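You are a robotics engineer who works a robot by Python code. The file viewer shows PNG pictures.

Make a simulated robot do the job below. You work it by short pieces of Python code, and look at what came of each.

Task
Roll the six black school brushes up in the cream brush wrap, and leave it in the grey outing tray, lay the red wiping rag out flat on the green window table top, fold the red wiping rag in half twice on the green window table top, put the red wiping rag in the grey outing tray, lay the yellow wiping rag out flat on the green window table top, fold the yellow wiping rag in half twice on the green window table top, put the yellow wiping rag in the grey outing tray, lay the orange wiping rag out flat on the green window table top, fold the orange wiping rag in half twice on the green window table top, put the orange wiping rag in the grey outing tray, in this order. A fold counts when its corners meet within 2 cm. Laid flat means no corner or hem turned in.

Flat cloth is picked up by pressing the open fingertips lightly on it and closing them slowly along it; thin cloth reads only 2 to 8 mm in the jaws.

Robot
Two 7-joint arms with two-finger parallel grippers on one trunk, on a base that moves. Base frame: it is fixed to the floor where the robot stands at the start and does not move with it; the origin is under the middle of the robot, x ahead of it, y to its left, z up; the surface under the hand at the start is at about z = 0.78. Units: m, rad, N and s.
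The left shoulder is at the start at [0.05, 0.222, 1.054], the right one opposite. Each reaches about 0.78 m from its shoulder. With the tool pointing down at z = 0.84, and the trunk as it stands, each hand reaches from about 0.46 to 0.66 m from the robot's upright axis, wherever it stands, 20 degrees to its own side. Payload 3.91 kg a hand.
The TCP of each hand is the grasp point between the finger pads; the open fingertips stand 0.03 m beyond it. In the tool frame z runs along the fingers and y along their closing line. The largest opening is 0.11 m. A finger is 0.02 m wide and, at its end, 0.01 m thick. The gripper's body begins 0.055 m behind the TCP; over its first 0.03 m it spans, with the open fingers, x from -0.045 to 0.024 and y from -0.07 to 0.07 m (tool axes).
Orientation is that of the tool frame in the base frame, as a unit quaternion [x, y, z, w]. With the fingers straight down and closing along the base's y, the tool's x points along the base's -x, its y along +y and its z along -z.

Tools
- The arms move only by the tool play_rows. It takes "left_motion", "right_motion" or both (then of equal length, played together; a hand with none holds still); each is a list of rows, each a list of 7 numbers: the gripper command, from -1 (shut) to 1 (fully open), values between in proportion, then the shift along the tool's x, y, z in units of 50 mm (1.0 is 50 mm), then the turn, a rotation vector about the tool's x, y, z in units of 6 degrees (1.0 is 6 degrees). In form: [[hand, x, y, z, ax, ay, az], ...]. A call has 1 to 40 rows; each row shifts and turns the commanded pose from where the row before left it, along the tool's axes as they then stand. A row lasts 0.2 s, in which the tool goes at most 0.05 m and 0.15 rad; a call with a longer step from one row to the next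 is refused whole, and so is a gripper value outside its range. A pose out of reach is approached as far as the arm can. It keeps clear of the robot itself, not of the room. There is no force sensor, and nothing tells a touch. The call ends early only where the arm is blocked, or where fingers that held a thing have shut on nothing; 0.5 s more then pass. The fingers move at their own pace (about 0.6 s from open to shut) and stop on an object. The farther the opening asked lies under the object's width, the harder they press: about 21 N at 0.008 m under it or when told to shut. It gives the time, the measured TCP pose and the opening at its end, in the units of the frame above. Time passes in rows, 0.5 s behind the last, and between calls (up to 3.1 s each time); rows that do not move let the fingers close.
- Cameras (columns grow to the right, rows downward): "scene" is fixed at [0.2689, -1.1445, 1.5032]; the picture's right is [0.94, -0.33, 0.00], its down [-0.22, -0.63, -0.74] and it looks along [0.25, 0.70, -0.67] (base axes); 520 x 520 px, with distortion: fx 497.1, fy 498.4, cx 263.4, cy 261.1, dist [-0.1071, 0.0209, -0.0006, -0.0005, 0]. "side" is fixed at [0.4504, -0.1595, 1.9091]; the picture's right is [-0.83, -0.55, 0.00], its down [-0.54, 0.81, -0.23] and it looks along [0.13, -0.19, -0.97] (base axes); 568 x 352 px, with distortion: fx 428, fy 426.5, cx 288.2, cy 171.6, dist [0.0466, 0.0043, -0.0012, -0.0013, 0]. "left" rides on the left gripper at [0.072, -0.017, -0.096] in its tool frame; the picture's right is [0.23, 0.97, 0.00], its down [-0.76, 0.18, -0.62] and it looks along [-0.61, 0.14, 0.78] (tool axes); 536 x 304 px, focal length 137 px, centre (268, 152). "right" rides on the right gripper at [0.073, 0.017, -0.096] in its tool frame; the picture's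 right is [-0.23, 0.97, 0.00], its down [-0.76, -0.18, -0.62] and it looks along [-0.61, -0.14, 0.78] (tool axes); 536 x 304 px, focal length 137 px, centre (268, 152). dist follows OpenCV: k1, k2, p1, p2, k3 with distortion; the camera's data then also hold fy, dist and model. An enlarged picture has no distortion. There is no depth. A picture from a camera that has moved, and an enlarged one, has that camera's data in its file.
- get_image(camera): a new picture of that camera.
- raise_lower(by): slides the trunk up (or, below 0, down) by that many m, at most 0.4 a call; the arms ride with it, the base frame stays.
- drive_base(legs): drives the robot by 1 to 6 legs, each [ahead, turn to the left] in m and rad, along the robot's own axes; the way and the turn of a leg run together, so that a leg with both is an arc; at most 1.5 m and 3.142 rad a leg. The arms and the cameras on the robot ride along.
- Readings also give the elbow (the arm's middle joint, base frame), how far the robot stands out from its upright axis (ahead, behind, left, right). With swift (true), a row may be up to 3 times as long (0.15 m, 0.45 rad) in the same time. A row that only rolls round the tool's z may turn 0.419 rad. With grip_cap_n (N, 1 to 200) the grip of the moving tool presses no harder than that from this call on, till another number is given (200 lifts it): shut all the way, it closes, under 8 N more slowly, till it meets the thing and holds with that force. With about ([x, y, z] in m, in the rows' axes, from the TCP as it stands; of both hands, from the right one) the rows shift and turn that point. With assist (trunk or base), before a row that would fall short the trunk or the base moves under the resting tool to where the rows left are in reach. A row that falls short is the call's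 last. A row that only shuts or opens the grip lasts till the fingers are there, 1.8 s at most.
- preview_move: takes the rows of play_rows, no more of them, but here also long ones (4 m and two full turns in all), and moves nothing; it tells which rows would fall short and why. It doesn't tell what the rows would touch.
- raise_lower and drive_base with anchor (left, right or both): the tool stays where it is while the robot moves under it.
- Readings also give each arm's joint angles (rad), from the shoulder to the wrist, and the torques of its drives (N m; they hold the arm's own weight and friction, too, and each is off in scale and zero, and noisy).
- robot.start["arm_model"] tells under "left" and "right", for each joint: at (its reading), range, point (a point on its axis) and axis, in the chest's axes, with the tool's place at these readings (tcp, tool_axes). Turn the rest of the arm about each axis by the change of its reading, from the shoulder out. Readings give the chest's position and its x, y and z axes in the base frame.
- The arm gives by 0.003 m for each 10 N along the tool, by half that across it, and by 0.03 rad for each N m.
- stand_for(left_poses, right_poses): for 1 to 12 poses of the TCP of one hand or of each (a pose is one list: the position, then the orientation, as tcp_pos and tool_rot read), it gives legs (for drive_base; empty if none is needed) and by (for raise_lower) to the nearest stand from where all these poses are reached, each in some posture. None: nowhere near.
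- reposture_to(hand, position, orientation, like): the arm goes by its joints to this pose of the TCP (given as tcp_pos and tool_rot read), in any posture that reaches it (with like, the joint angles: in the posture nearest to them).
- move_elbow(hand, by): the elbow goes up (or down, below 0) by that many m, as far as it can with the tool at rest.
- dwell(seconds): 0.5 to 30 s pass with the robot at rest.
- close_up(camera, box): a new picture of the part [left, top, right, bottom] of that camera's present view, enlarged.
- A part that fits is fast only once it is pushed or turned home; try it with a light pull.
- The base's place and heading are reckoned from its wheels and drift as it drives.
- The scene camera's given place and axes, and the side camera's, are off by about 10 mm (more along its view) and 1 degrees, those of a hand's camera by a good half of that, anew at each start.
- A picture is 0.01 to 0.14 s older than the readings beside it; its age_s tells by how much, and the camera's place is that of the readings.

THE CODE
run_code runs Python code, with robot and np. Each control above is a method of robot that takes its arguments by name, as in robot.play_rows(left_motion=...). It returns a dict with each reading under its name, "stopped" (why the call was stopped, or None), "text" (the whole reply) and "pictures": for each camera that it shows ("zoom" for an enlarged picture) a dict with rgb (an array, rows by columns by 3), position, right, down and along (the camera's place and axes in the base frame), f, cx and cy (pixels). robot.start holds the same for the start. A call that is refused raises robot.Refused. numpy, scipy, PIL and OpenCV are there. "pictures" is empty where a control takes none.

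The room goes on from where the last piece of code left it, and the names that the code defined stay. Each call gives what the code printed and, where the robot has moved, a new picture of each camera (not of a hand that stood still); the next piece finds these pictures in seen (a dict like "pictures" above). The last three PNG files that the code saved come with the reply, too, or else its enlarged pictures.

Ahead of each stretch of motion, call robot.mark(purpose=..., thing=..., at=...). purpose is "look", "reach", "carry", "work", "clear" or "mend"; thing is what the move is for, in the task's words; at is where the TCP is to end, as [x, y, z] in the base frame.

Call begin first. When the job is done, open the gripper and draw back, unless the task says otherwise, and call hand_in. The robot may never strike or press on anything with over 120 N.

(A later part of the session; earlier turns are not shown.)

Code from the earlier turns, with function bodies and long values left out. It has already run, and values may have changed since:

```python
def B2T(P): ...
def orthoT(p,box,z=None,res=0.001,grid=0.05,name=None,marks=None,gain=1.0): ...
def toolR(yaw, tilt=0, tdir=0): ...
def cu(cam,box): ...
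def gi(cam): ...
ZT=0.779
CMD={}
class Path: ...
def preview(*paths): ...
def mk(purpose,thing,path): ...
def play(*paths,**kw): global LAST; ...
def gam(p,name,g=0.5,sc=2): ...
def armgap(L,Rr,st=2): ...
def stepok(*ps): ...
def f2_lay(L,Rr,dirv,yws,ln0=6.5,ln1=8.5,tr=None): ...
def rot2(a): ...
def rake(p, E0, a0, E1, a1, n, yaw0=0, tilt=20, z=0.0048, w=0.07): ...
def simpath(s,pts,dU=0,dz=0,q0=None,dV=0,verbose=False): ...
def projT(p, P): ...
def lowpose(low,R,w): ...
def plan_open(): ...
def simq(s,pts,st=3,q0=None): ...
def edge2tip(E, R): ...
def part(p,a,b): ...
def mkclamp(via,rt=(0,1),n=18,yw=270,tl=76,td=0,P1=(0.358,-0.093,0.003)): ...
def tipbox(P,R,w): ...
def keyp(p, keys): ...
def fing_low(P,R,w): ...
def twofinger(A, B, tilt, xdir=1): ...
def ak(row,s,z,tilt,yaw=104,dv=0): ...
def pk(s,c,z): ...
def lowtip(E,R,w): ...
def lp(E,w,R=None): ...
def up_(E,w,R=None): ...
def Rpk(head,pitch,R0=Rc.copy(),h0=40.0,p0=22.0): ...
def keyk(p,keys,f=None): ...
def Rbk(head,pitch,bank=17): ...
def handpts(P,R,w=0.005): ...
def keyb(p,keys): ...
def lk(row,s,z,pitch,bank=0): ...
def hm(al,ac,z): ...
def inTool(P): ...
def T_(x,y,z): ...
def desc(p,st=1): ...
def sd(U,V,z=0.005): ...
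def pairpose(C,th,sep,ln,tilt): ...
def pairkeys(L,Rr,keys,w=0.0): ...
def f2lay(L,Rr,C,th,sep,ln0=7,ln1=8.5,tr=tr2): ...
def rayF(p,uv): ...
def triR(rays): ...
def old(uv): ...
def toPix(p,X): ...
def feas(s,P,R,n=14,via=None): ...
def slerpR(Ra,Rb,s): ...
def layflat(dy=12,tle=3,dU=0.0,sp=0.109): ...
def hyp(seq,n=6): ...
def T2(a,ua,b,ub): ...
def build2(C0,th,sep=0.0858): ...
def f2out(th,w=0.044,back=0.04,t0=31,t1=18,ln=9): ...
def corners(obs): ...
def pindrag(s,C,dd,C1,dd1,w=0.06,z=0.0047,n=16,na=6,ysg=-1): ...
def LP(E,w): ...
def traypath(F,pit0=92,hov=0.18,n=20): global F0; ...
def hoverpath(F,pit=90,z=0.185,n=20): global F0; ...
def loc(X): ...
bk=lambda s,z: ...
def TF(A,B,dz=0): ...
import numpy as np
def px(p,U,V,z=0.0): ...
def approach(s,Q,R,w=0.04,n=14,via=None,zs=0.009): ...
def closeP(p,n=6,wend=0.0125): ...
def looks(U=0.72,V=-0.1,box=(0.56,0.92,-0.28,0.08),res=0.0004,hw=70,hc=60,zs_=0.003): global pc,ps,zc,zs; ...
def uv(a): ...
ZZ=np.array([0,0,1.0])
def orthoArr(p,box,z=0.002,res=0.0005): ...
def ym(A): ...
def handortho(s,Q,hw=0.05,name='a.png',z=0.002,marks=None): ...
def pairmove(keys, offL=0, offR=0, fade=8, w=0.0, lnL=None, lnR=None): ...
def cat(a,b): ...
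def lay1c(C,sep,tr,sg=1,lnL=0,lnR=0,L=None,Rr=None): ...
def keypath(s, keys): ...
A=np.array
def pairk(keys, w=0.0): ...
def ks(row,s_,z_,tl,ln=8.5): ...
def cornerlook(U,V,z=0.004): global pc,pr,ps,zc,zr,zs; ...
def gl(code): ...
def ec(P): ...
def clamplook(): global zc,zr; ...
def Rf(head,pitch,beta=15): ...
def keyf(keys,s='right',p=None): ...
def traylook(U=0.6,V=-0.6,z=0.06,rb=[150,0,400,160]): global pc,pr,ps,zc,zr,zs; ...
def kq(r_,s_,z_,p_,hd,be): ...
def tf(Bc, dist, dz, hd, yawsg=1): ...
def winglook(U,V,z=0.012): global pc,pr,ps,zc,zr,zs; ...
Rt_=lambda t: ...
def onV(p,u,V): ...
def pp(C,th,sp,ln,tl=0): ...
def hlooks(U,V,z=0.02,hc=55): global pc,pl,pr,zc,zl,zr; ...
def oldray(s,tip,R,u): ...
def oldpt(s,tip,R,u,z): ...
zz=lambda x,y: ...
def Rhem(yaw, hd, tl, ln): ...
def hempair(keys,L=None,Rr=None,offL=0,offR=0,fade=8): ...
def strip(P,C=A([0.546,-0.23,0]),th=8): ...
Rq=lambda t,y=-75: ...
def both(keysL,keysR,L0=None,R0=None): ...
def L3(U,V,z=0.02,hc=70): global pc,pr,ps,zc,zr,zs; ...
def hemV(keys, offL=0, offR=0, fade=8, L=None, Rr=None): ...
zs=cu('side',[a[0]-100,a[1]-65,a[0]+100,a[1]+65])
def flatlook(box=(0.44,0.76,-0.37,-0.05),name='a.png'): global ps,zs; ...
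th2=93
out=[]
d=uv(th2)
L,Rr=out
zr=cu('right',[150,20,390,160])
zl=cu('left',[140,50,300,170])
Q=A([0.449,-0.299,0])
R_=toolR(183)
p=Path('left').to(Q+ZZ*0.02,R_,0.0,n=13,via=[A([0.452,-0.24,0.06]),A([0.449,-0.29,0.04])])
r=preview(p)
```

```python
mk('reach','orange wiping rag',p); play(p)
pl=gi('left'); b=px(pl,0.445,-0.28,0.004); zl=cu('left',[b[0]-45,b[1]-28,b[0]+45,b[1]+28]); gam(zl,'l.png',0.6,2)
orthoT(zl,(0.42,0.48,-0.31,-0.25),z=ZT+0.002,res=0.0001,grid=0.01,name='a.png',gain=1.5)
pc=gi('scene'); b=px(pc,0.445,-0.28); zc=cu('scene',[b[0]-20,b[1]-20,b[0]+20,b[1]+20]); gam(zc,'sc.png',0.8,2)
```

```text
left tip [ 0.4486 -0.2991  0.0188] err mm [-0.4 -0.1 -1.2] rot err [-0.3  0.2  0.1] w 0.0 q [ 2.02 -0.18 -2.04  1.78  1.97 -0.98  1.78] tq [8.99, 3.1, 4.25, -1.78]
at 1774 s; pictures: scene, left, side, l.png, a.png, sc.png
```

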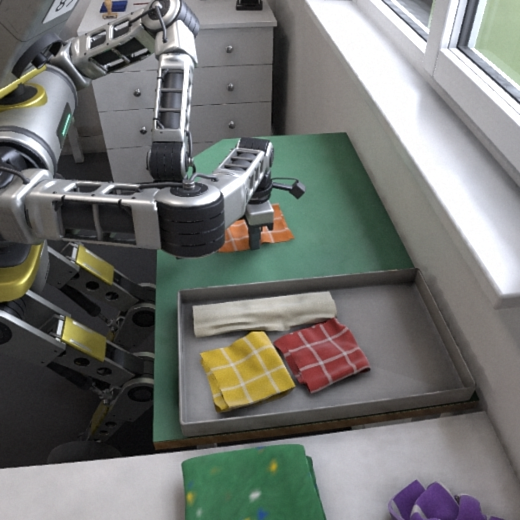

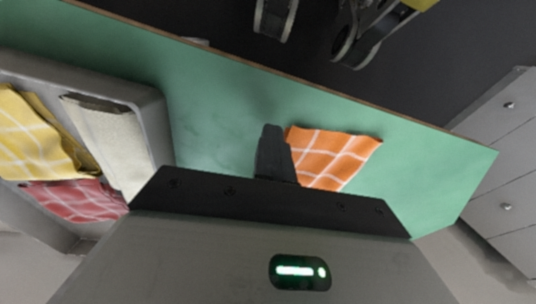

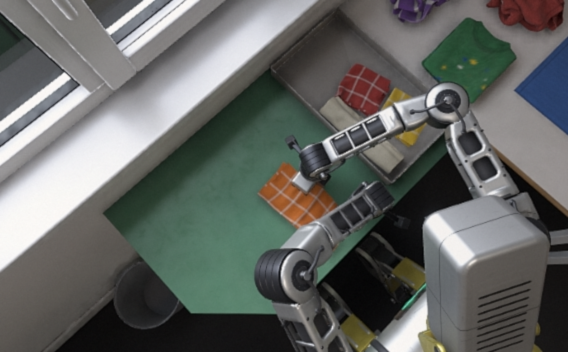

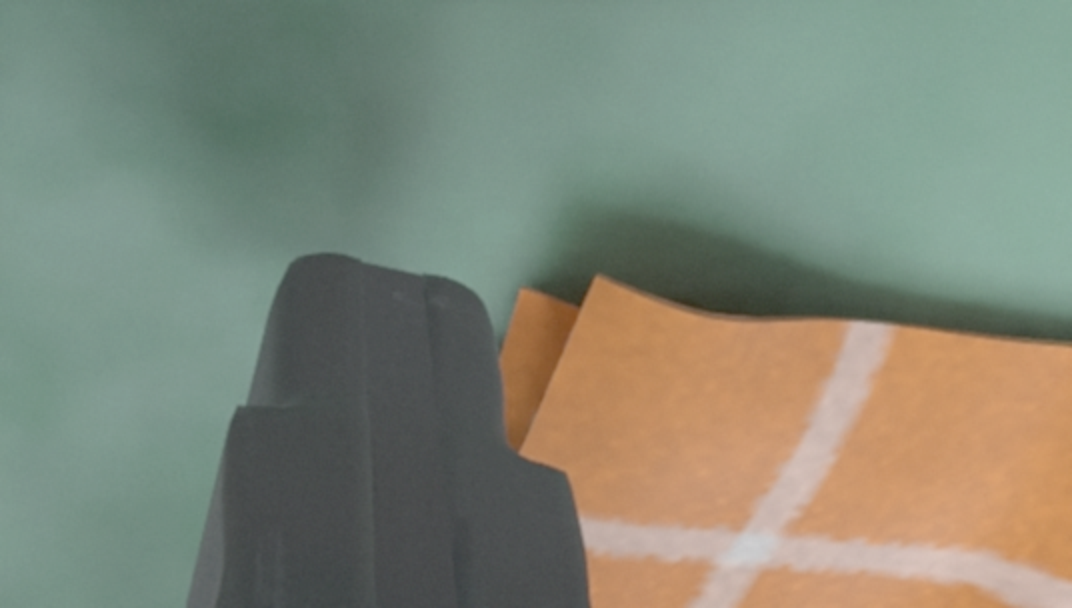

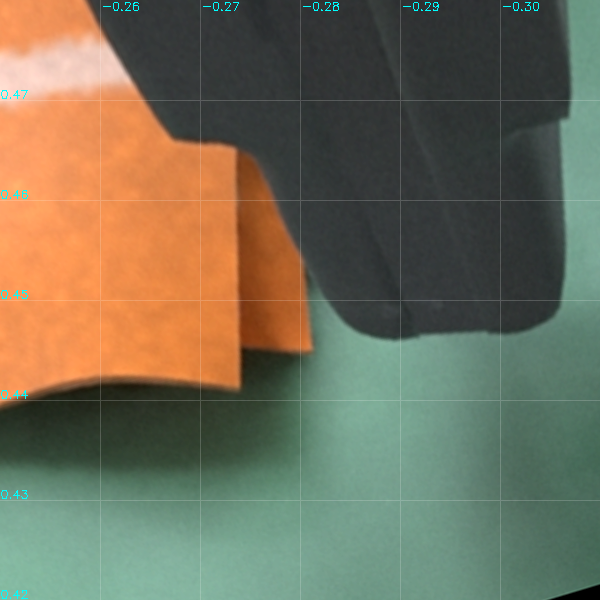

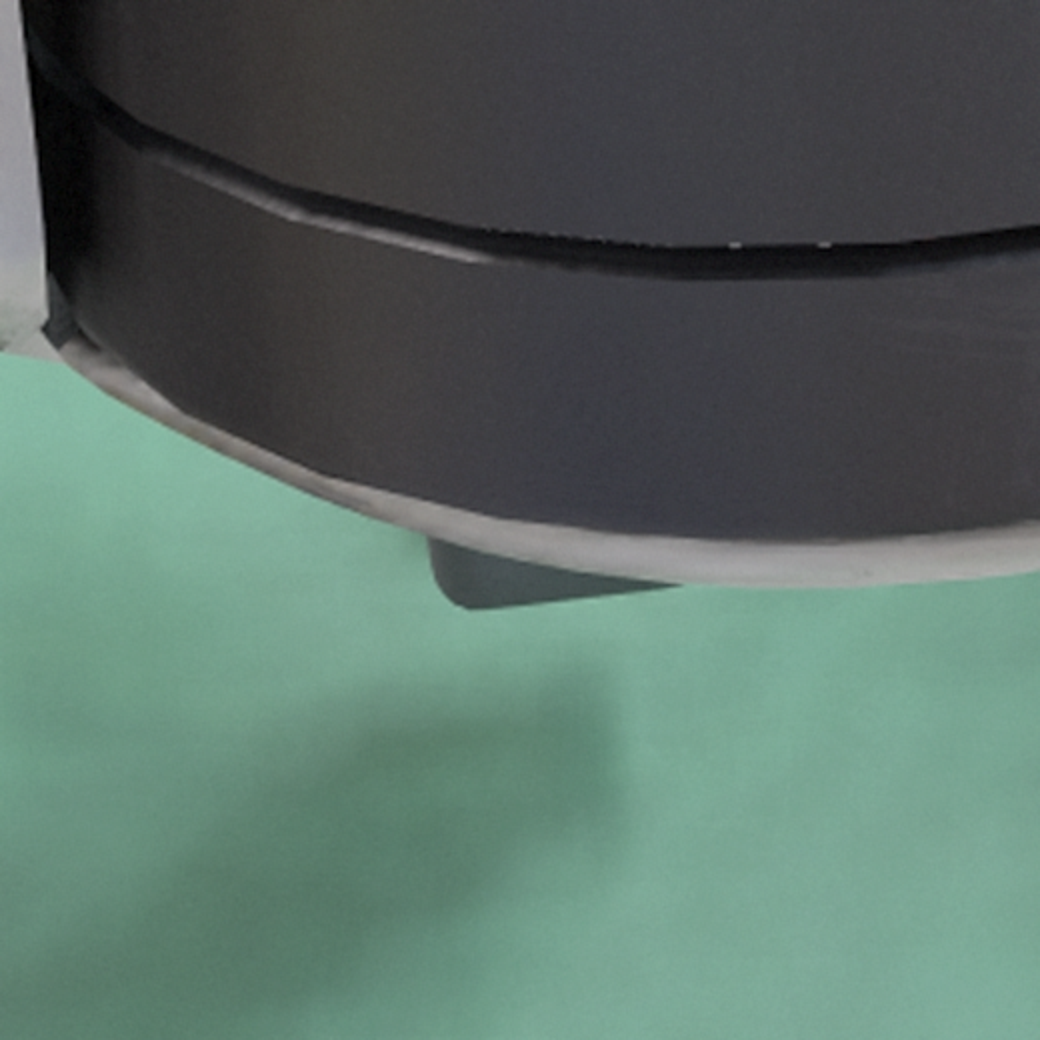

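```python
R_=toolR(183); p=Path('left')
p.add(A([0.4495,-0.296,0.012]),R_,0).add(A([0.45,-0.2925,0.007]),R_,0).add(A([0.45,-0.287,0.0052]),R_,0).add(A([0.45,-0.2835,0.0042]),R_,0).add(A([0.45,-0.2835,0.0008]),R_,0).wait(1)
p.to(A([0.4385,-0.278,0.0008]),toolR(180),0,n=6)
mk('work','orange wiping rag',p); play(p)
def shearlook():
    global zl,zr
    pl=gi('left'); b=px(pl,0.44,-0.25,0.004); zl=cu('left',[b[0]-75,b[1]-40,b[0]+85,b[1]+50]); gam(zl,'l.png',0.6,2)
    zr=cu('right',[80,10,320,150]); gam(zr,'r.png',0.7,2); flatlook((0.39,0.71,-0.39,-0.07))
shearlook()
```

```text
left tip [ 0.4398 -0.2793  0.0023] err mm [ 1.3 -1.3  1.5] rot err [-0.3 -0.4  0.1] w 0.0 q [ 2.02 -0.16 -2.08  1.87  1.89 -0.92  1.81] tq [6.86, 2.5, 3.12, -0.19]
at 1777 s; pictures: scene, left, side, l.png, r.png, a.png
```

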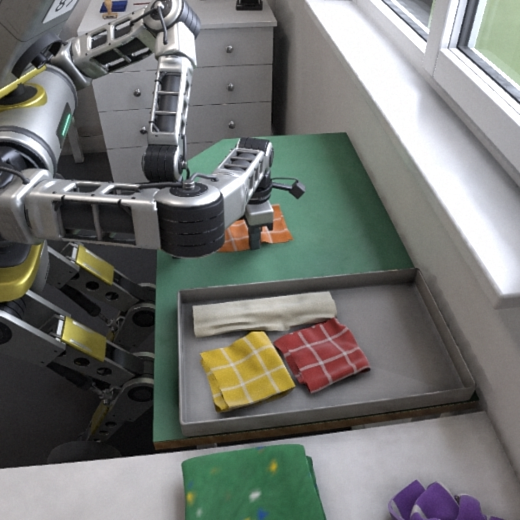

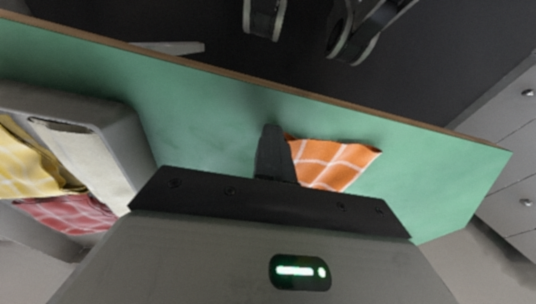

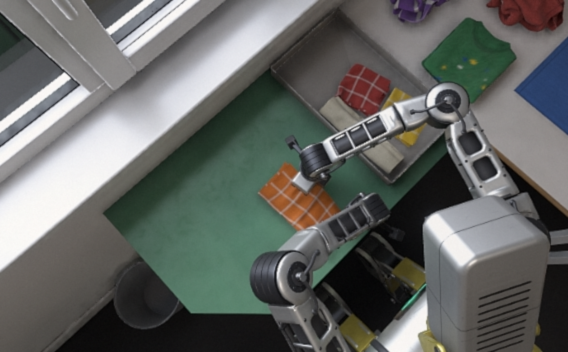

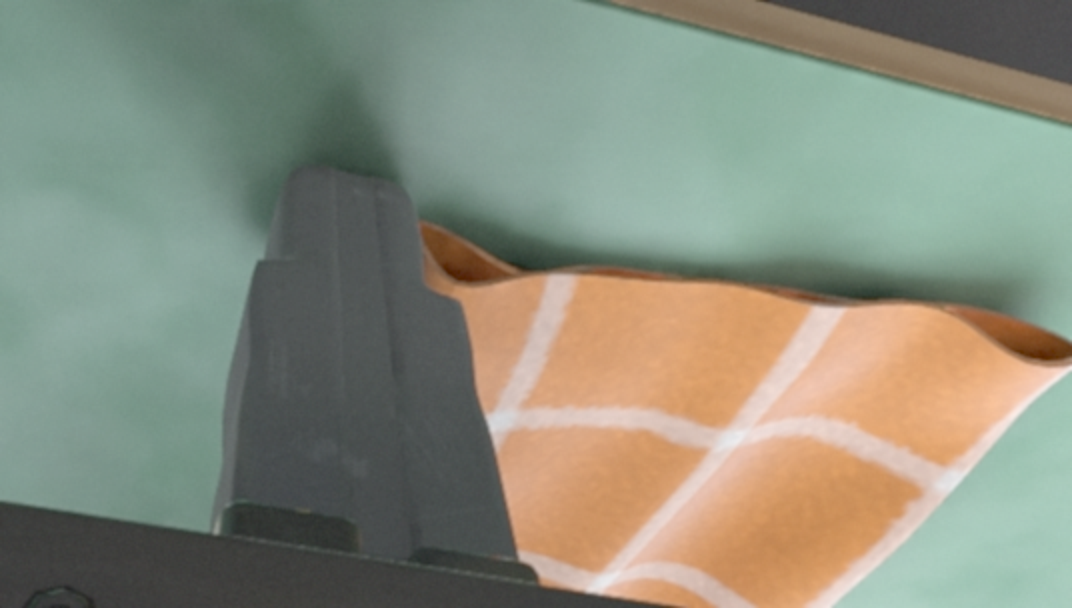

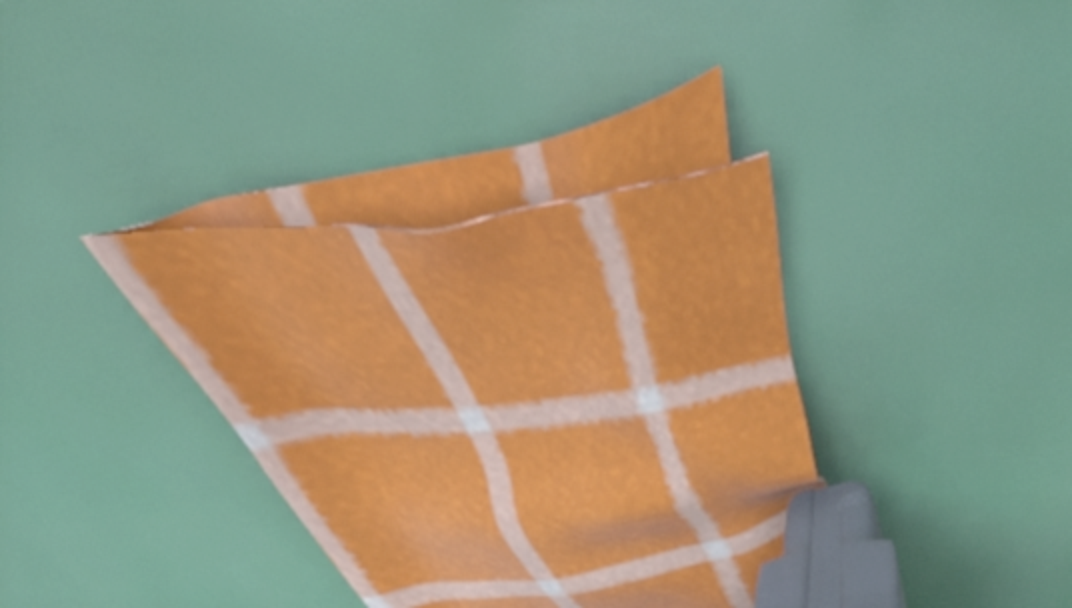

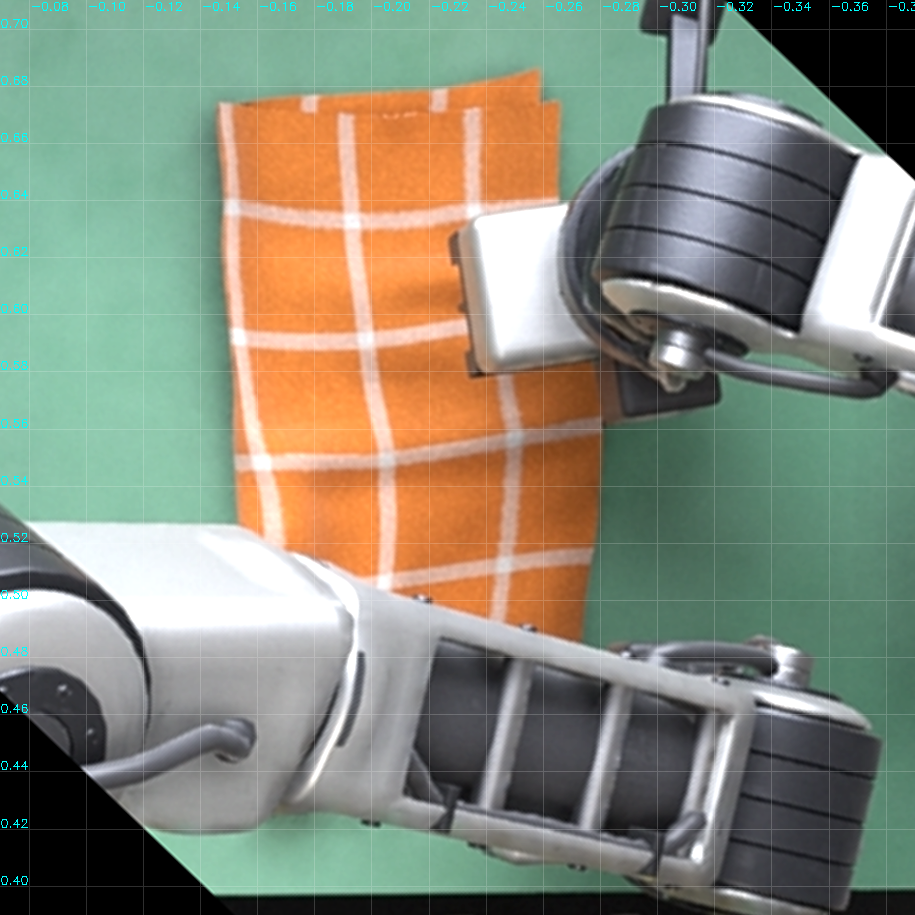

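```python
orthoT(zl,(0.41,0.50,-0.31,-0.14),z=ZT+0.003,res=0.00017,grid=0.01,name='a.png',gain=1.5)
pl=gi('left'); z2=cu('left',[255,110,315,160]); gam(z2,'l.png',0.55,2)
```

```text
at 1777 s; pictures: a.png, l.png
```

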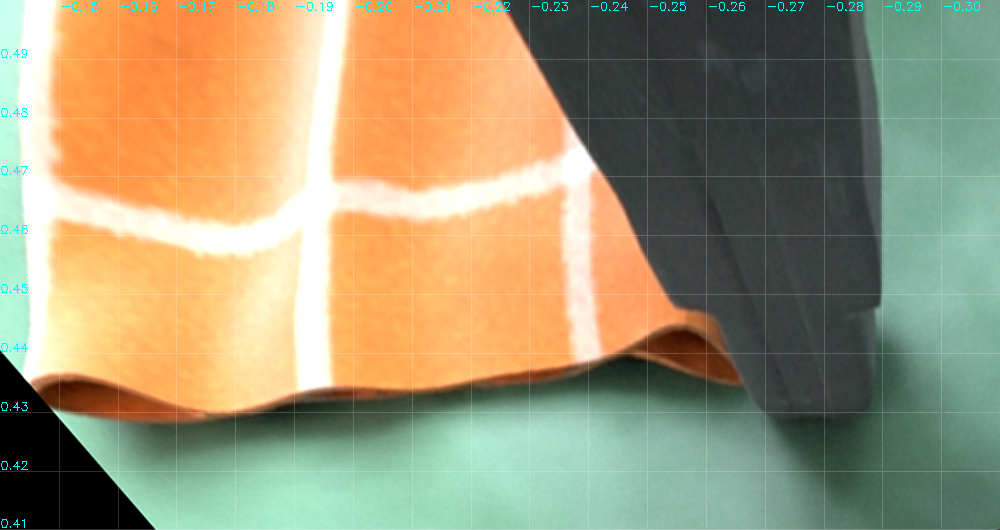

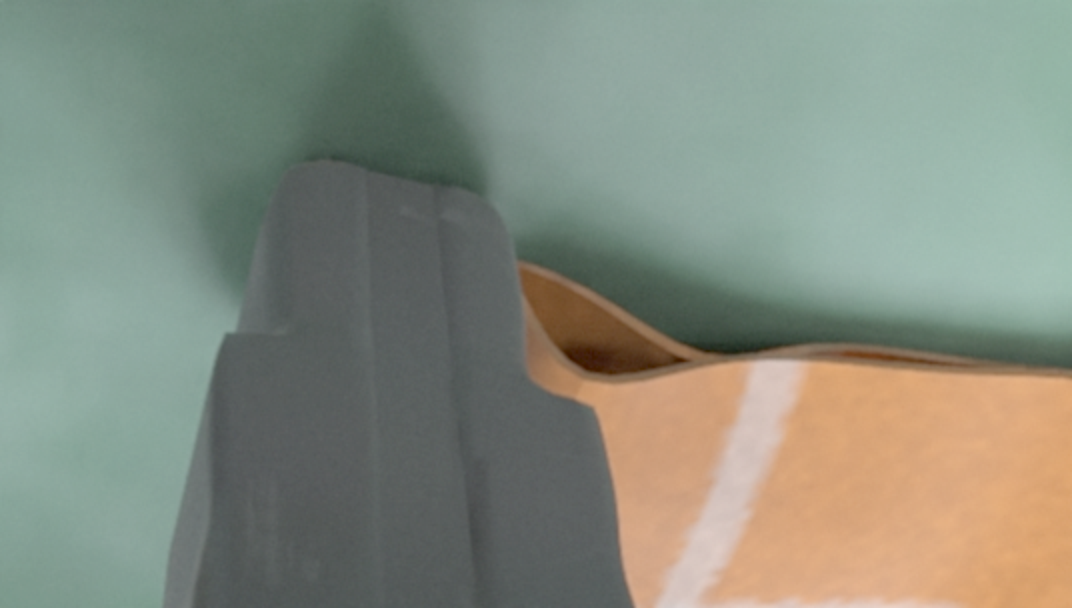

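```python
p=Path('left').to(A([0.4305,-0.2785,0.0008]),toolR(180),0,n=5)
mk('work','orange wiping rag',p); play(p); shearlook()
```

```text
left tip [ 0.4318 -0.2788  0.0023] err mm [ 1.3 -0.3  1.5] rot err [-0.2 -0.4  0.1] w 0.0 q [ 2.03 -0.17 -2.07  1.9   1.88 -0.92  1.84] tq [7.23, 1.45, 3.34, -0.14]
at 1778 s; pictures: scene, left, side, l.png, r.png, a.png
```

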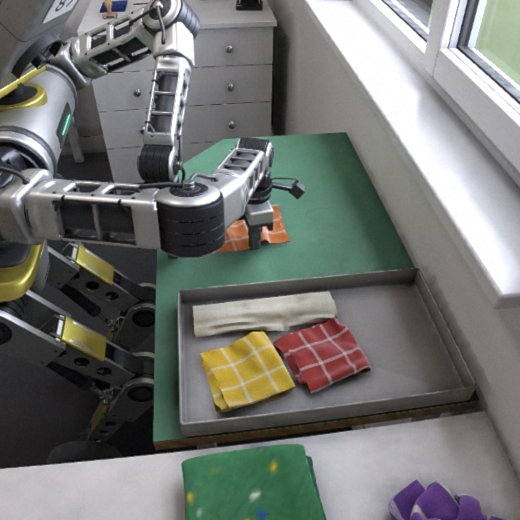

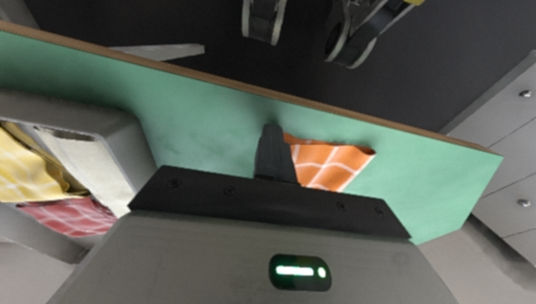

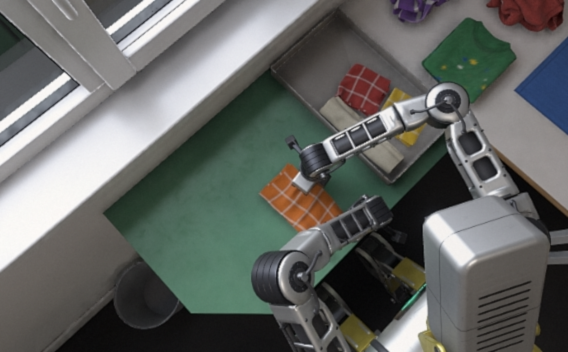

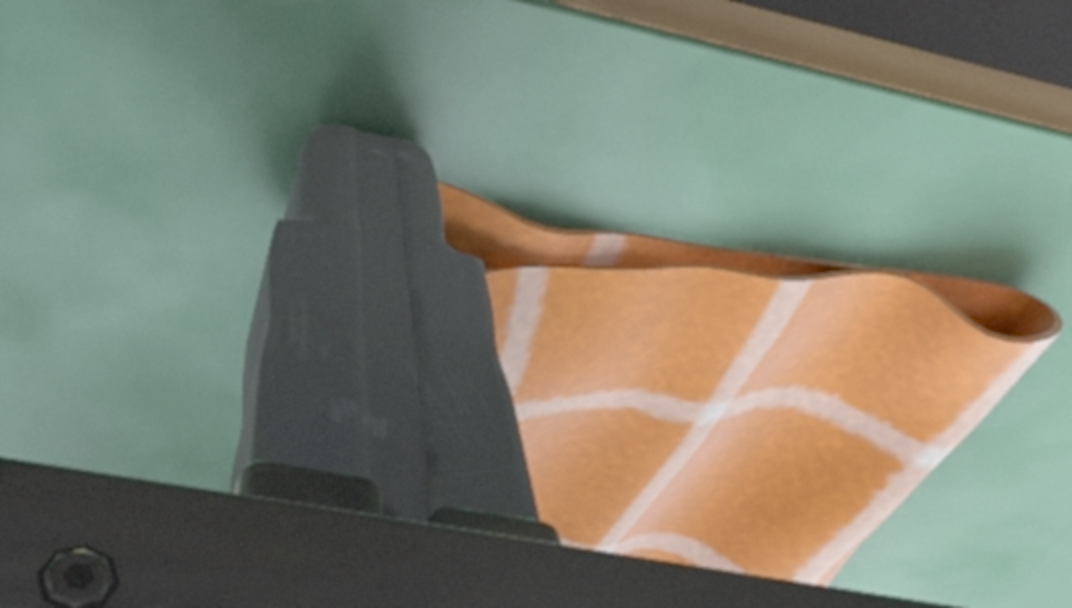

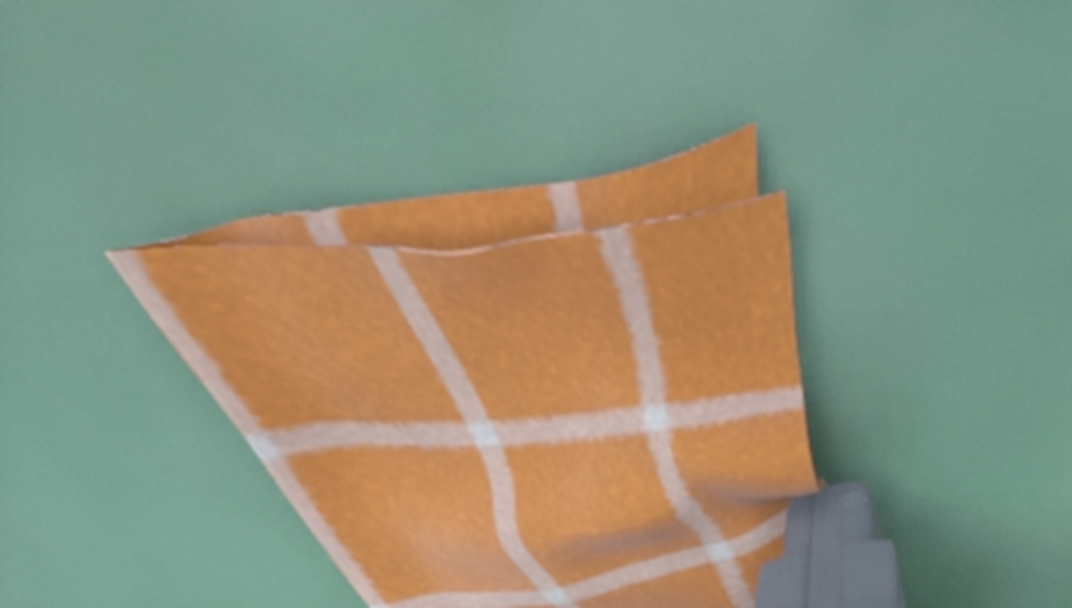

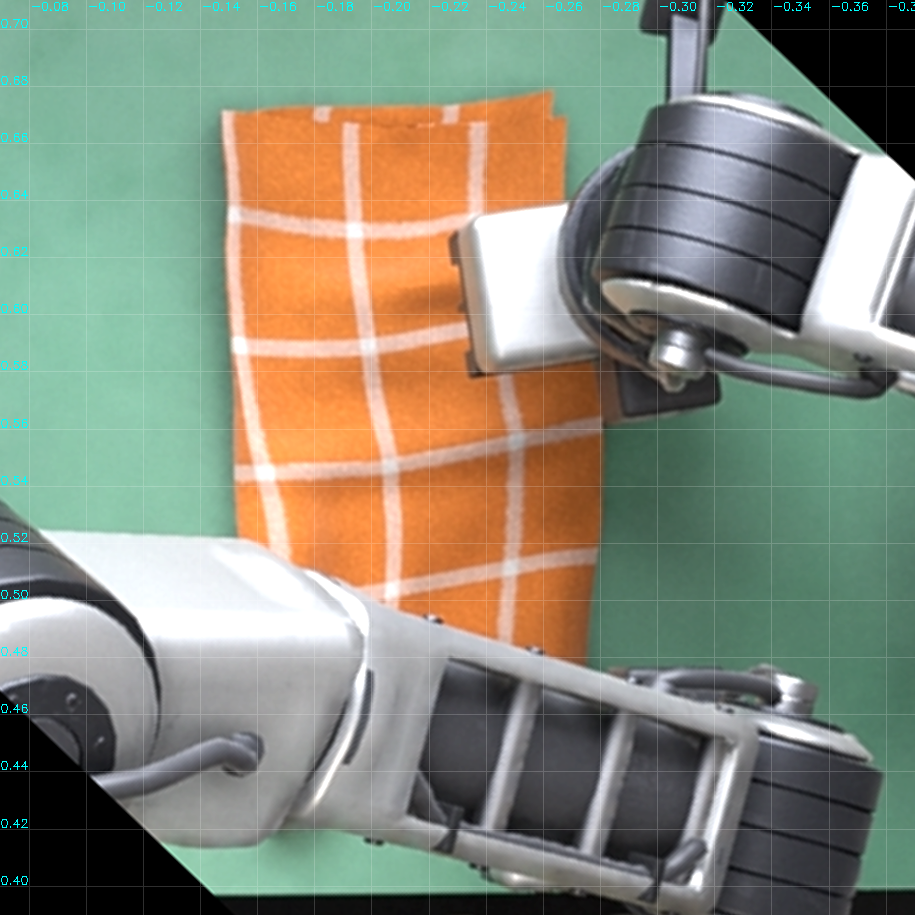

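```python
P,R,_=CMD['left']; L=Path('left').add(P+A([0,-0.001,0.005]),R,0).add(P+A([0,-0.006,0.014]),R,0).add(P+A([0,-0.008,0.032]),R,0)
L.to(A([0.52,-0.085,0.06]),toolR(115),0.05,n=16,via=[A([0.435,-0.24,0.06]),A([0.47,-0.14,0.065])])
P,R,_=CMD['right']; Rr=Path('right').wait(3).add(P+A([0,0,0.006]),R,0).add(P+A([0,-0.002,0.02]),R,0)
Rr.to(A([0.575,-0.335,0.06]),toolR(-60),0.05,n=14,via=[A([0.605,-0.305,0.055])])
print(stepok(L),stepok(Rr),len(L.pts),len(Rr.pts)); armgap(L,Rr,2); r=preview(L,Rr)
if 'short' not in r['text']:
    mk('reach','orange wiping rag',Rr); play(L,Rr); flatlook((0.39,0.71,-0.39,-0.07))
    pr=gi('right'); pl=gi('left'); gam(pr,'r.png',0.8,2); gam(pl,'l.png',0.8,2)
```

```text
max step 0.071 0.019
max step 0.085 0.014
True True 20 20
(0, 72, (0.14)) (2, 73, (0.24)) (4, 70, (0.12)) (6, 67, (0.13)) (8, 67, (0.14)) (10, 74, (0.14)) (12, 88, (0.15)) (14, 108, (0.15)) (16, 130, (0.15)) (18, 147, (0.15)) (19, 154, (0.19))
[ 2.05  0.6  -2.08  2.08  1.82 -1.19  0.2 ] [ 1.82  0.65 -1.85  1.87 -1.42  1.39  2.23]
19 rows: every row is in reach
left tip [ 0.5199 -0.0852  0.0582] err mm [-0.1 -0.2 -1.8] rot err [0.1 0.1 0.4] w 0.0502 q [ 2.05  0.6  -2.1   2.08  1.82 -1.18  0.2 ] tq [10.31, -0.26, 4.78, -1.13]
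right tip [ 0.5745 -0.3362  0.0585] err mm [-0.5 -1.2 -1.5] rot err [-0.2 -0.3  0.1] w 0.0499 q [ 1.83  0.65 -1.87  1.88 -1.42  1.38  2.24] tq [12.24, -0.73, 6.43, -0.55]
at 1783 s; pictures: scene, right, left, side, a.png, r.png, l.png
```

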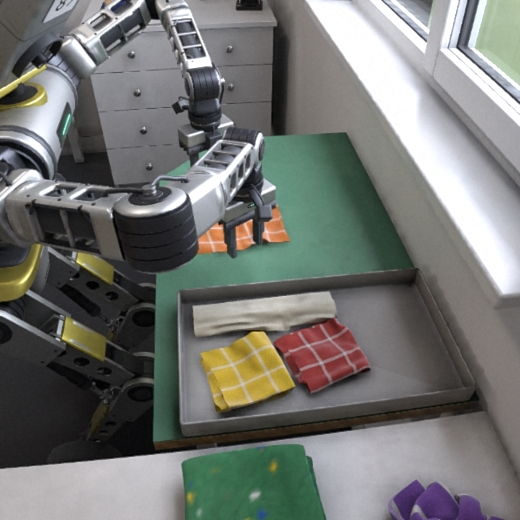

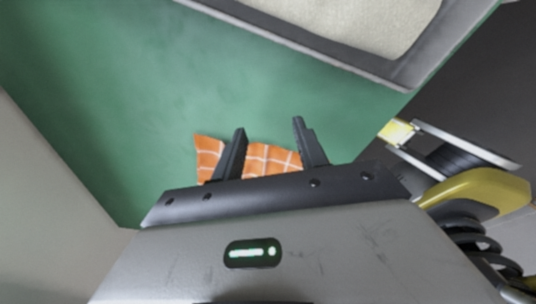

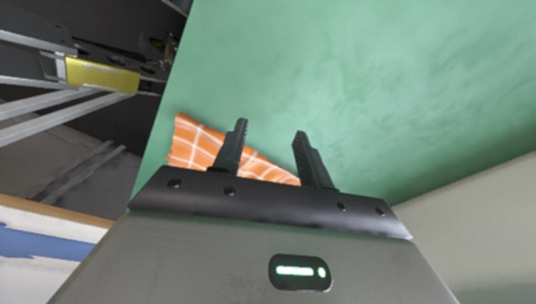

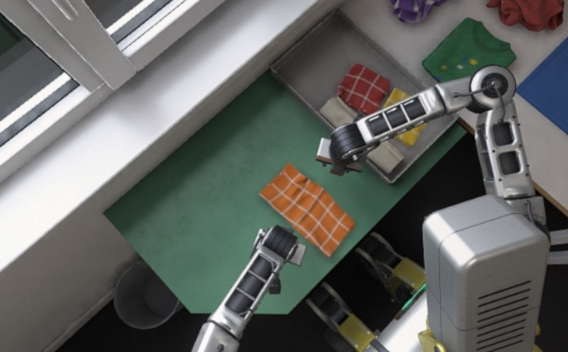

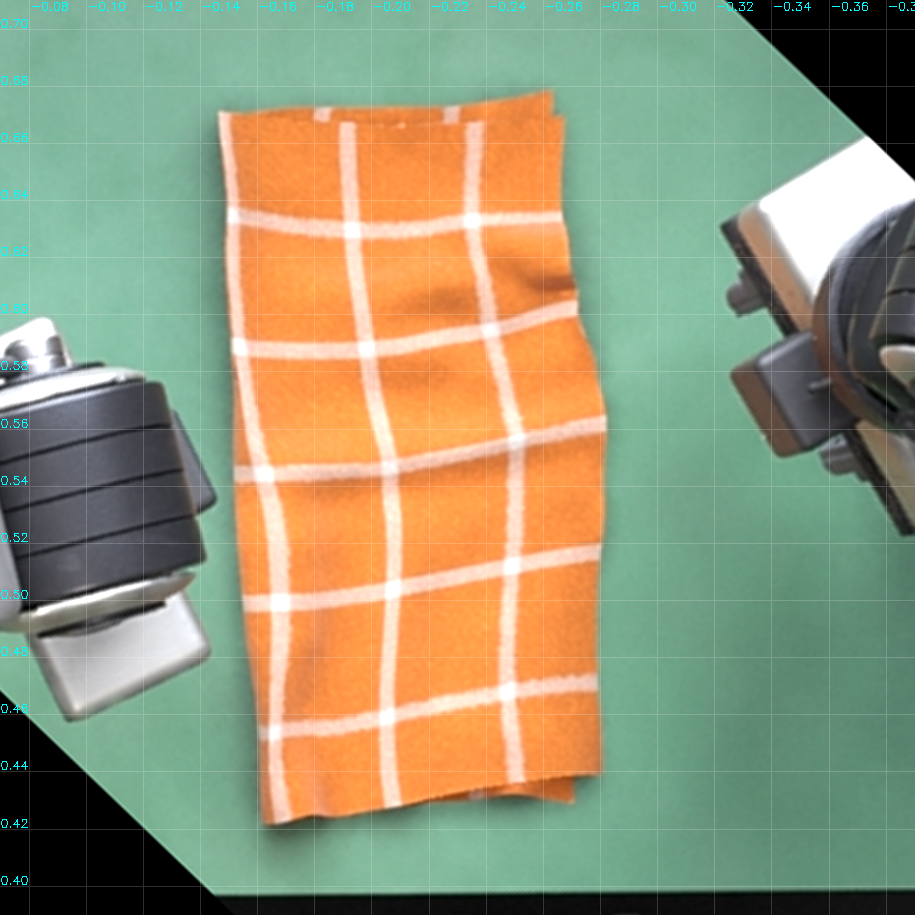

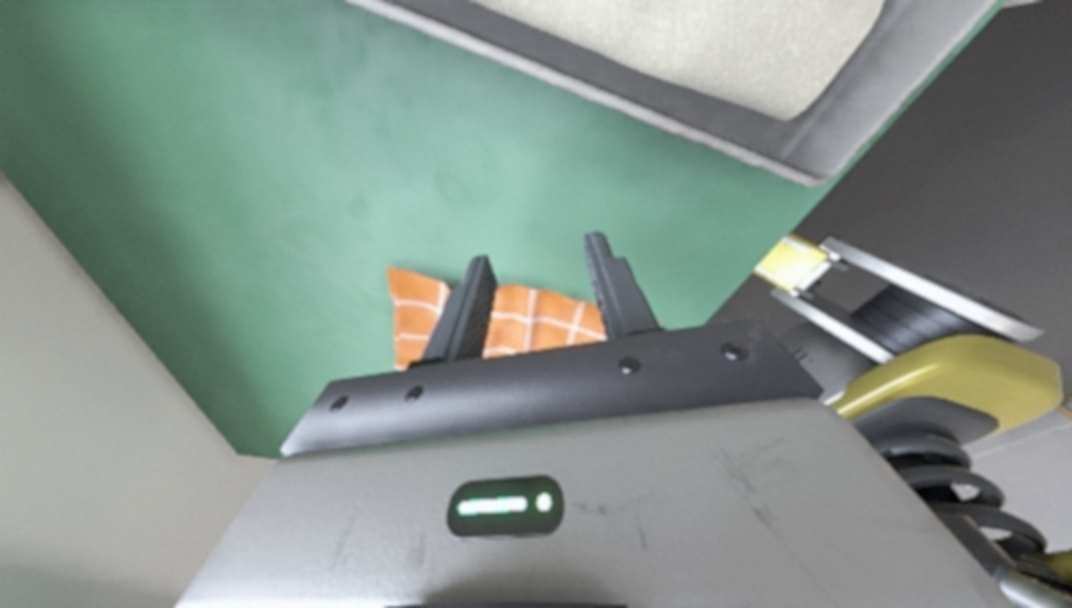

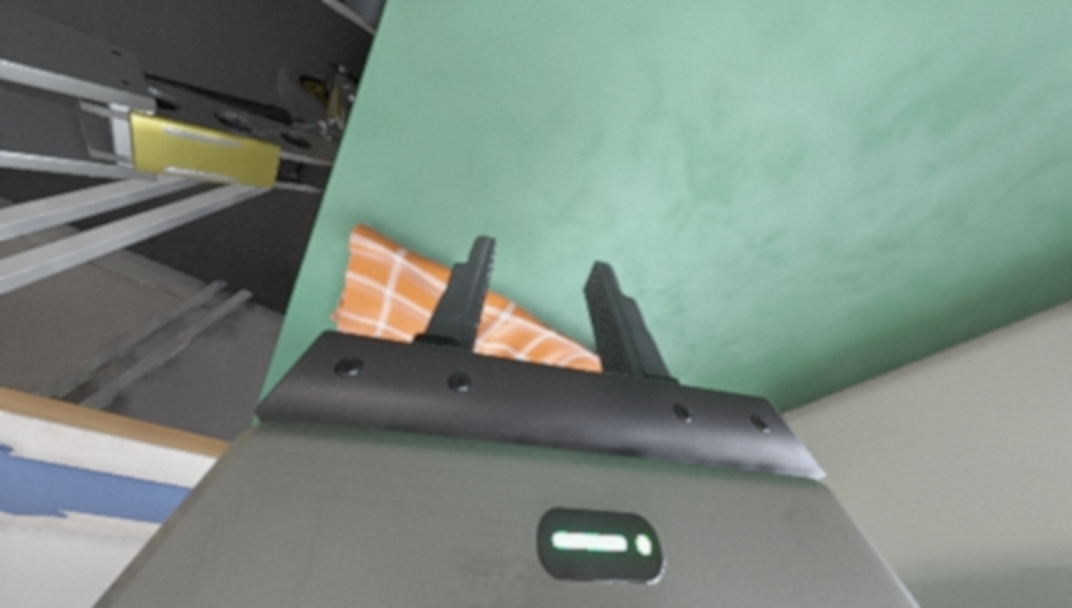

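```python
def pp2(C,th,sp,lnL,lnR,tl=0):
    a,b,_,_=pp(C,th,sp,lnL,tl); _,_,c_,d2=pp(C,th,sp,lnR,tl); return a,b,c_,d2
th3=3.0; Cc=A([0.557,-0.27,0]); e=uv(th3+90); sp3=0.075
C3=Cc+e*((-0.2045+0.27)/e[1]); print(C3)
PL,RL,PR,RR=pp2(C3+ZZ*0.026,th3,sp3,14,5.5); w3=0.066
L=Path('left').to(PL,RL,w3,n=10,via=[A([0.542,-0.14,0.045])]); Rr=Path('right').to(PR,RR,w3,n=10,via=[A([0.56,-0.275,0.045])])
print(PL,PR,stepok(L),stepok(Rr)); armgap(L,Rr,1); r=preview(L,Rr)
a,b,c_,d2=pp(C3+ZZ*0.026,th3,0.085,6); Lx=Path('left').to(a,b,w3,n=10); Rx=Path('right').to(c_,d2,w3,n=10); armgap(Lx,Rx,5)
```

```text
[ 0.5536 -0.2045  0.    ]
max step 0.045 0.012
max step 0.048 0.013
[ 0.5516 -0.1671  0.026 ] [ 0.5555 -0.2419  0.026 ] True True
(0, 154, (0.14)) (1, 147, (0.14)) (2, 135, (0.14)) (3, 119, (0.14)) (4, 100, (0.14)) (5, 80, (0.14)) (6, 60, (0.13)) (7, 42, (0.13)) (8, 27, (0.13)) (9, 16, (0.12)) (10, 10, (0.12))
[ 1.85  0.5  -2.01  1.92  1.76 -0.96 -0.2 ] [ 1.75  0.43 -1.87  1.84 -1.45  1.22  2.89]
10 rows: every row is in reach
(0, 154, (0.14)) (5, 82, (0.13)) (10, 7, (0.12))
[ 1.88  0.41 -2.03  1.88  1.78 -1.08 -0.16] [ 1.74  0.45 -1.87  1.85 -1.45  1.21  2.88]
at 1783 s; pictures: scene, side
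```

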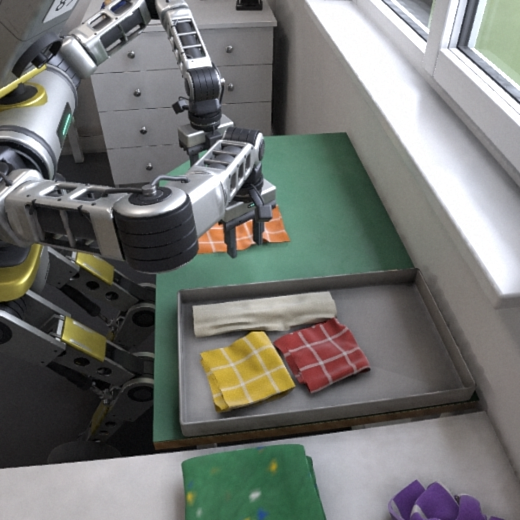

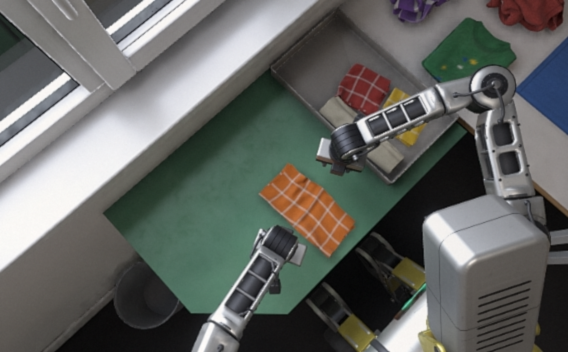

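```python
ZS2=zs
mk('reach','orange wiping rag',Rr); play(L,Rr)
zl=handortho('left',PL,0.05,'a.png',marks=[PL[:2]],z=0.005); zr=handortho('right',PR,0.05,'b.png',marks=[PR[:2]],z=0.005)
orthoT(ZS2,(0.50,0.61,-0.295,-0.12),z=ZT+0.005,res=0.000167,grid=0.01,name='c.png',marks=[PL[:2],PR[:2]],gain=1.2);
```

```text
left tip [ 0.5513 -0.1674  0.0246] err mm [-0.3 -0.3 -1.4] rot err [-0.  -0.1  0.1] w 0.0663 q [ 1.85  0.5  -2.01  1.92  1.75 -0.96 -0.19] tq [11.24, 0.54, 5.2, -0.23]
right tip [ 0.5548 -0.2427  0.0242] err mm [-0.7 -0.7 -1.8] rot err [-0.2 -0.2  0.2] w 0.066 q [ 1.75  0.43 -1.88  1.84 -1.45  1.21  2.89] tq [12.4, 0.22, 6.04, -0.44]
at 1785 s; pictures: scene, right, left, side, a.png, b.png, c.png
```

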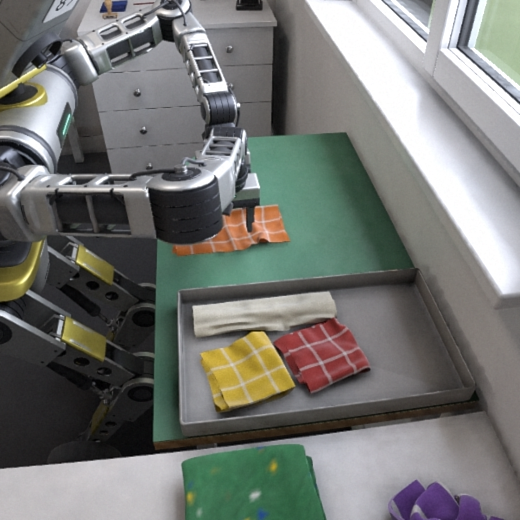

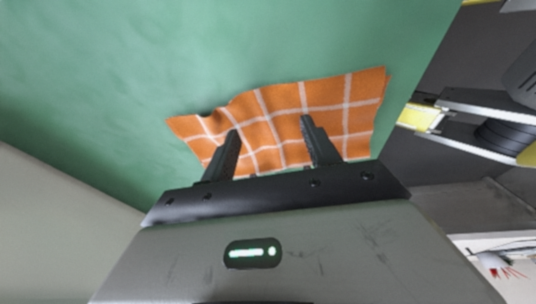

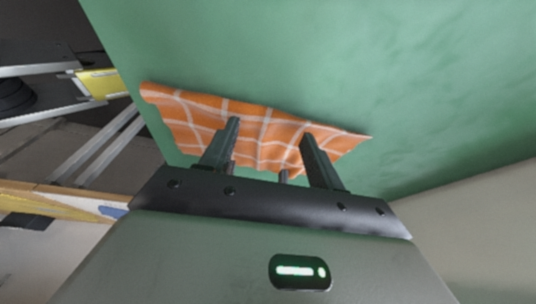

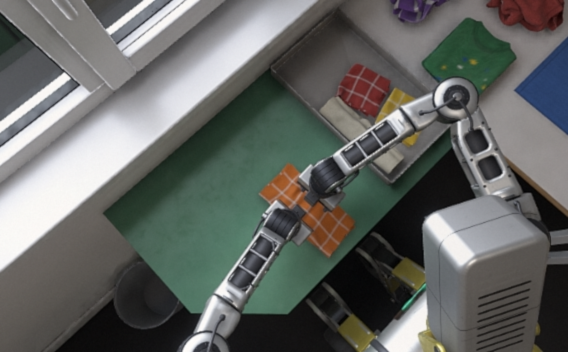

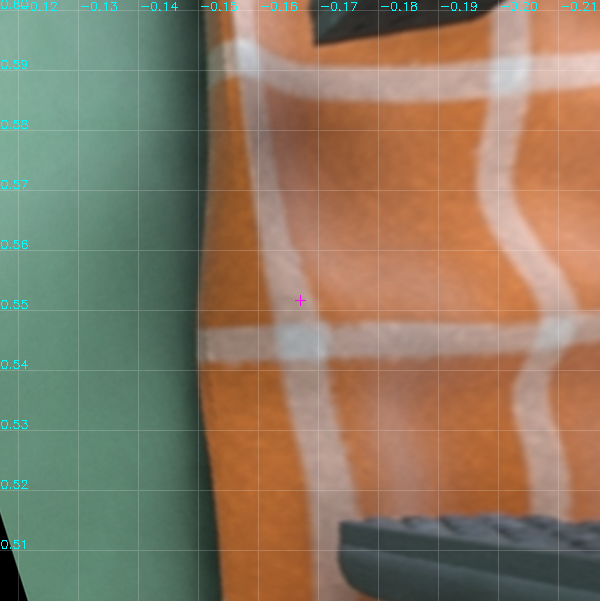

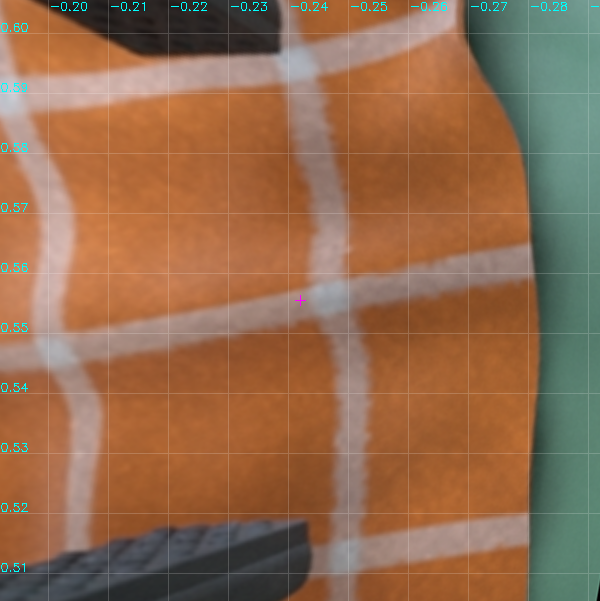

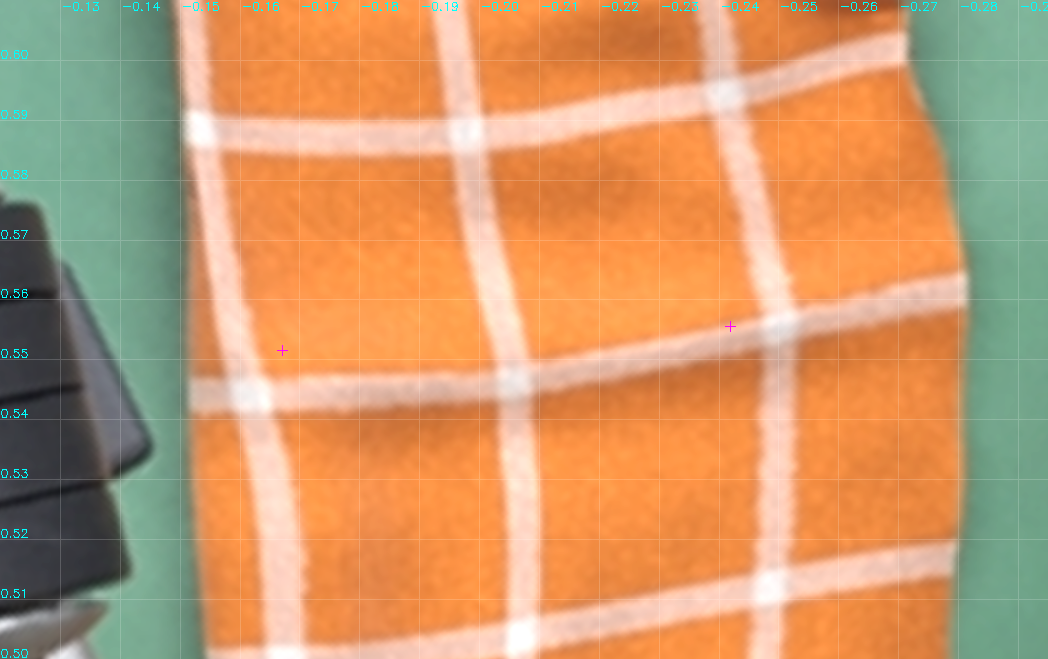

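```python
QL=A([PL[0]+0.0005,PL[1],0.0024]); QR=A([PR[0]+0.001,PR[1]+0.0007,0.0018]); out=[]
for s,Q,R in (('left',QL,RL),('right',QR,RR)):
    p=Path(s).add(Q+ZZ*0.014,R,w3).add(Q+ZZ*0.006,R,w3).add(Q,R,w3).wait(1); closeP(p,12); p.wait(1); out.append(p)
mk('reach','orange wiping rag',out[1]); play(*out); flatlook((0.39,0.71,-0.39,-0.07))
zl=cu('left',[130,60,400,200]); gam(zl,'l.png',0.7,2); zr=cu('right',[140,50,400,190]); gam(zr,'r.png',0.7,2)
```

```text
left tip [ 0.5523 -0.1682  0.0053] err mm [ 0.1 -1.2  2.9] rot err [-0.5 -0.3  0.2] w 0.0074 q [ 1.8   0.49 -2.03  1.91  1.7  -0.93 -0.18] tq [8.39, -0.01, 2.48, -0.11]
right tip [ 0.5558 -0.2415  0.0044] err mm [-0.7 -0.2  2.6] rot err [ 0.3 -0.1  0.2] w 0.0081 q [ 1.71  0.42 -1.9   1.83 -1.49  1.18  2.89] tq [9.91, 0.66, 3.23, -0.13]
at 1796 s; pictures: scene, right, left, side, a.png, l.png, r.png
```

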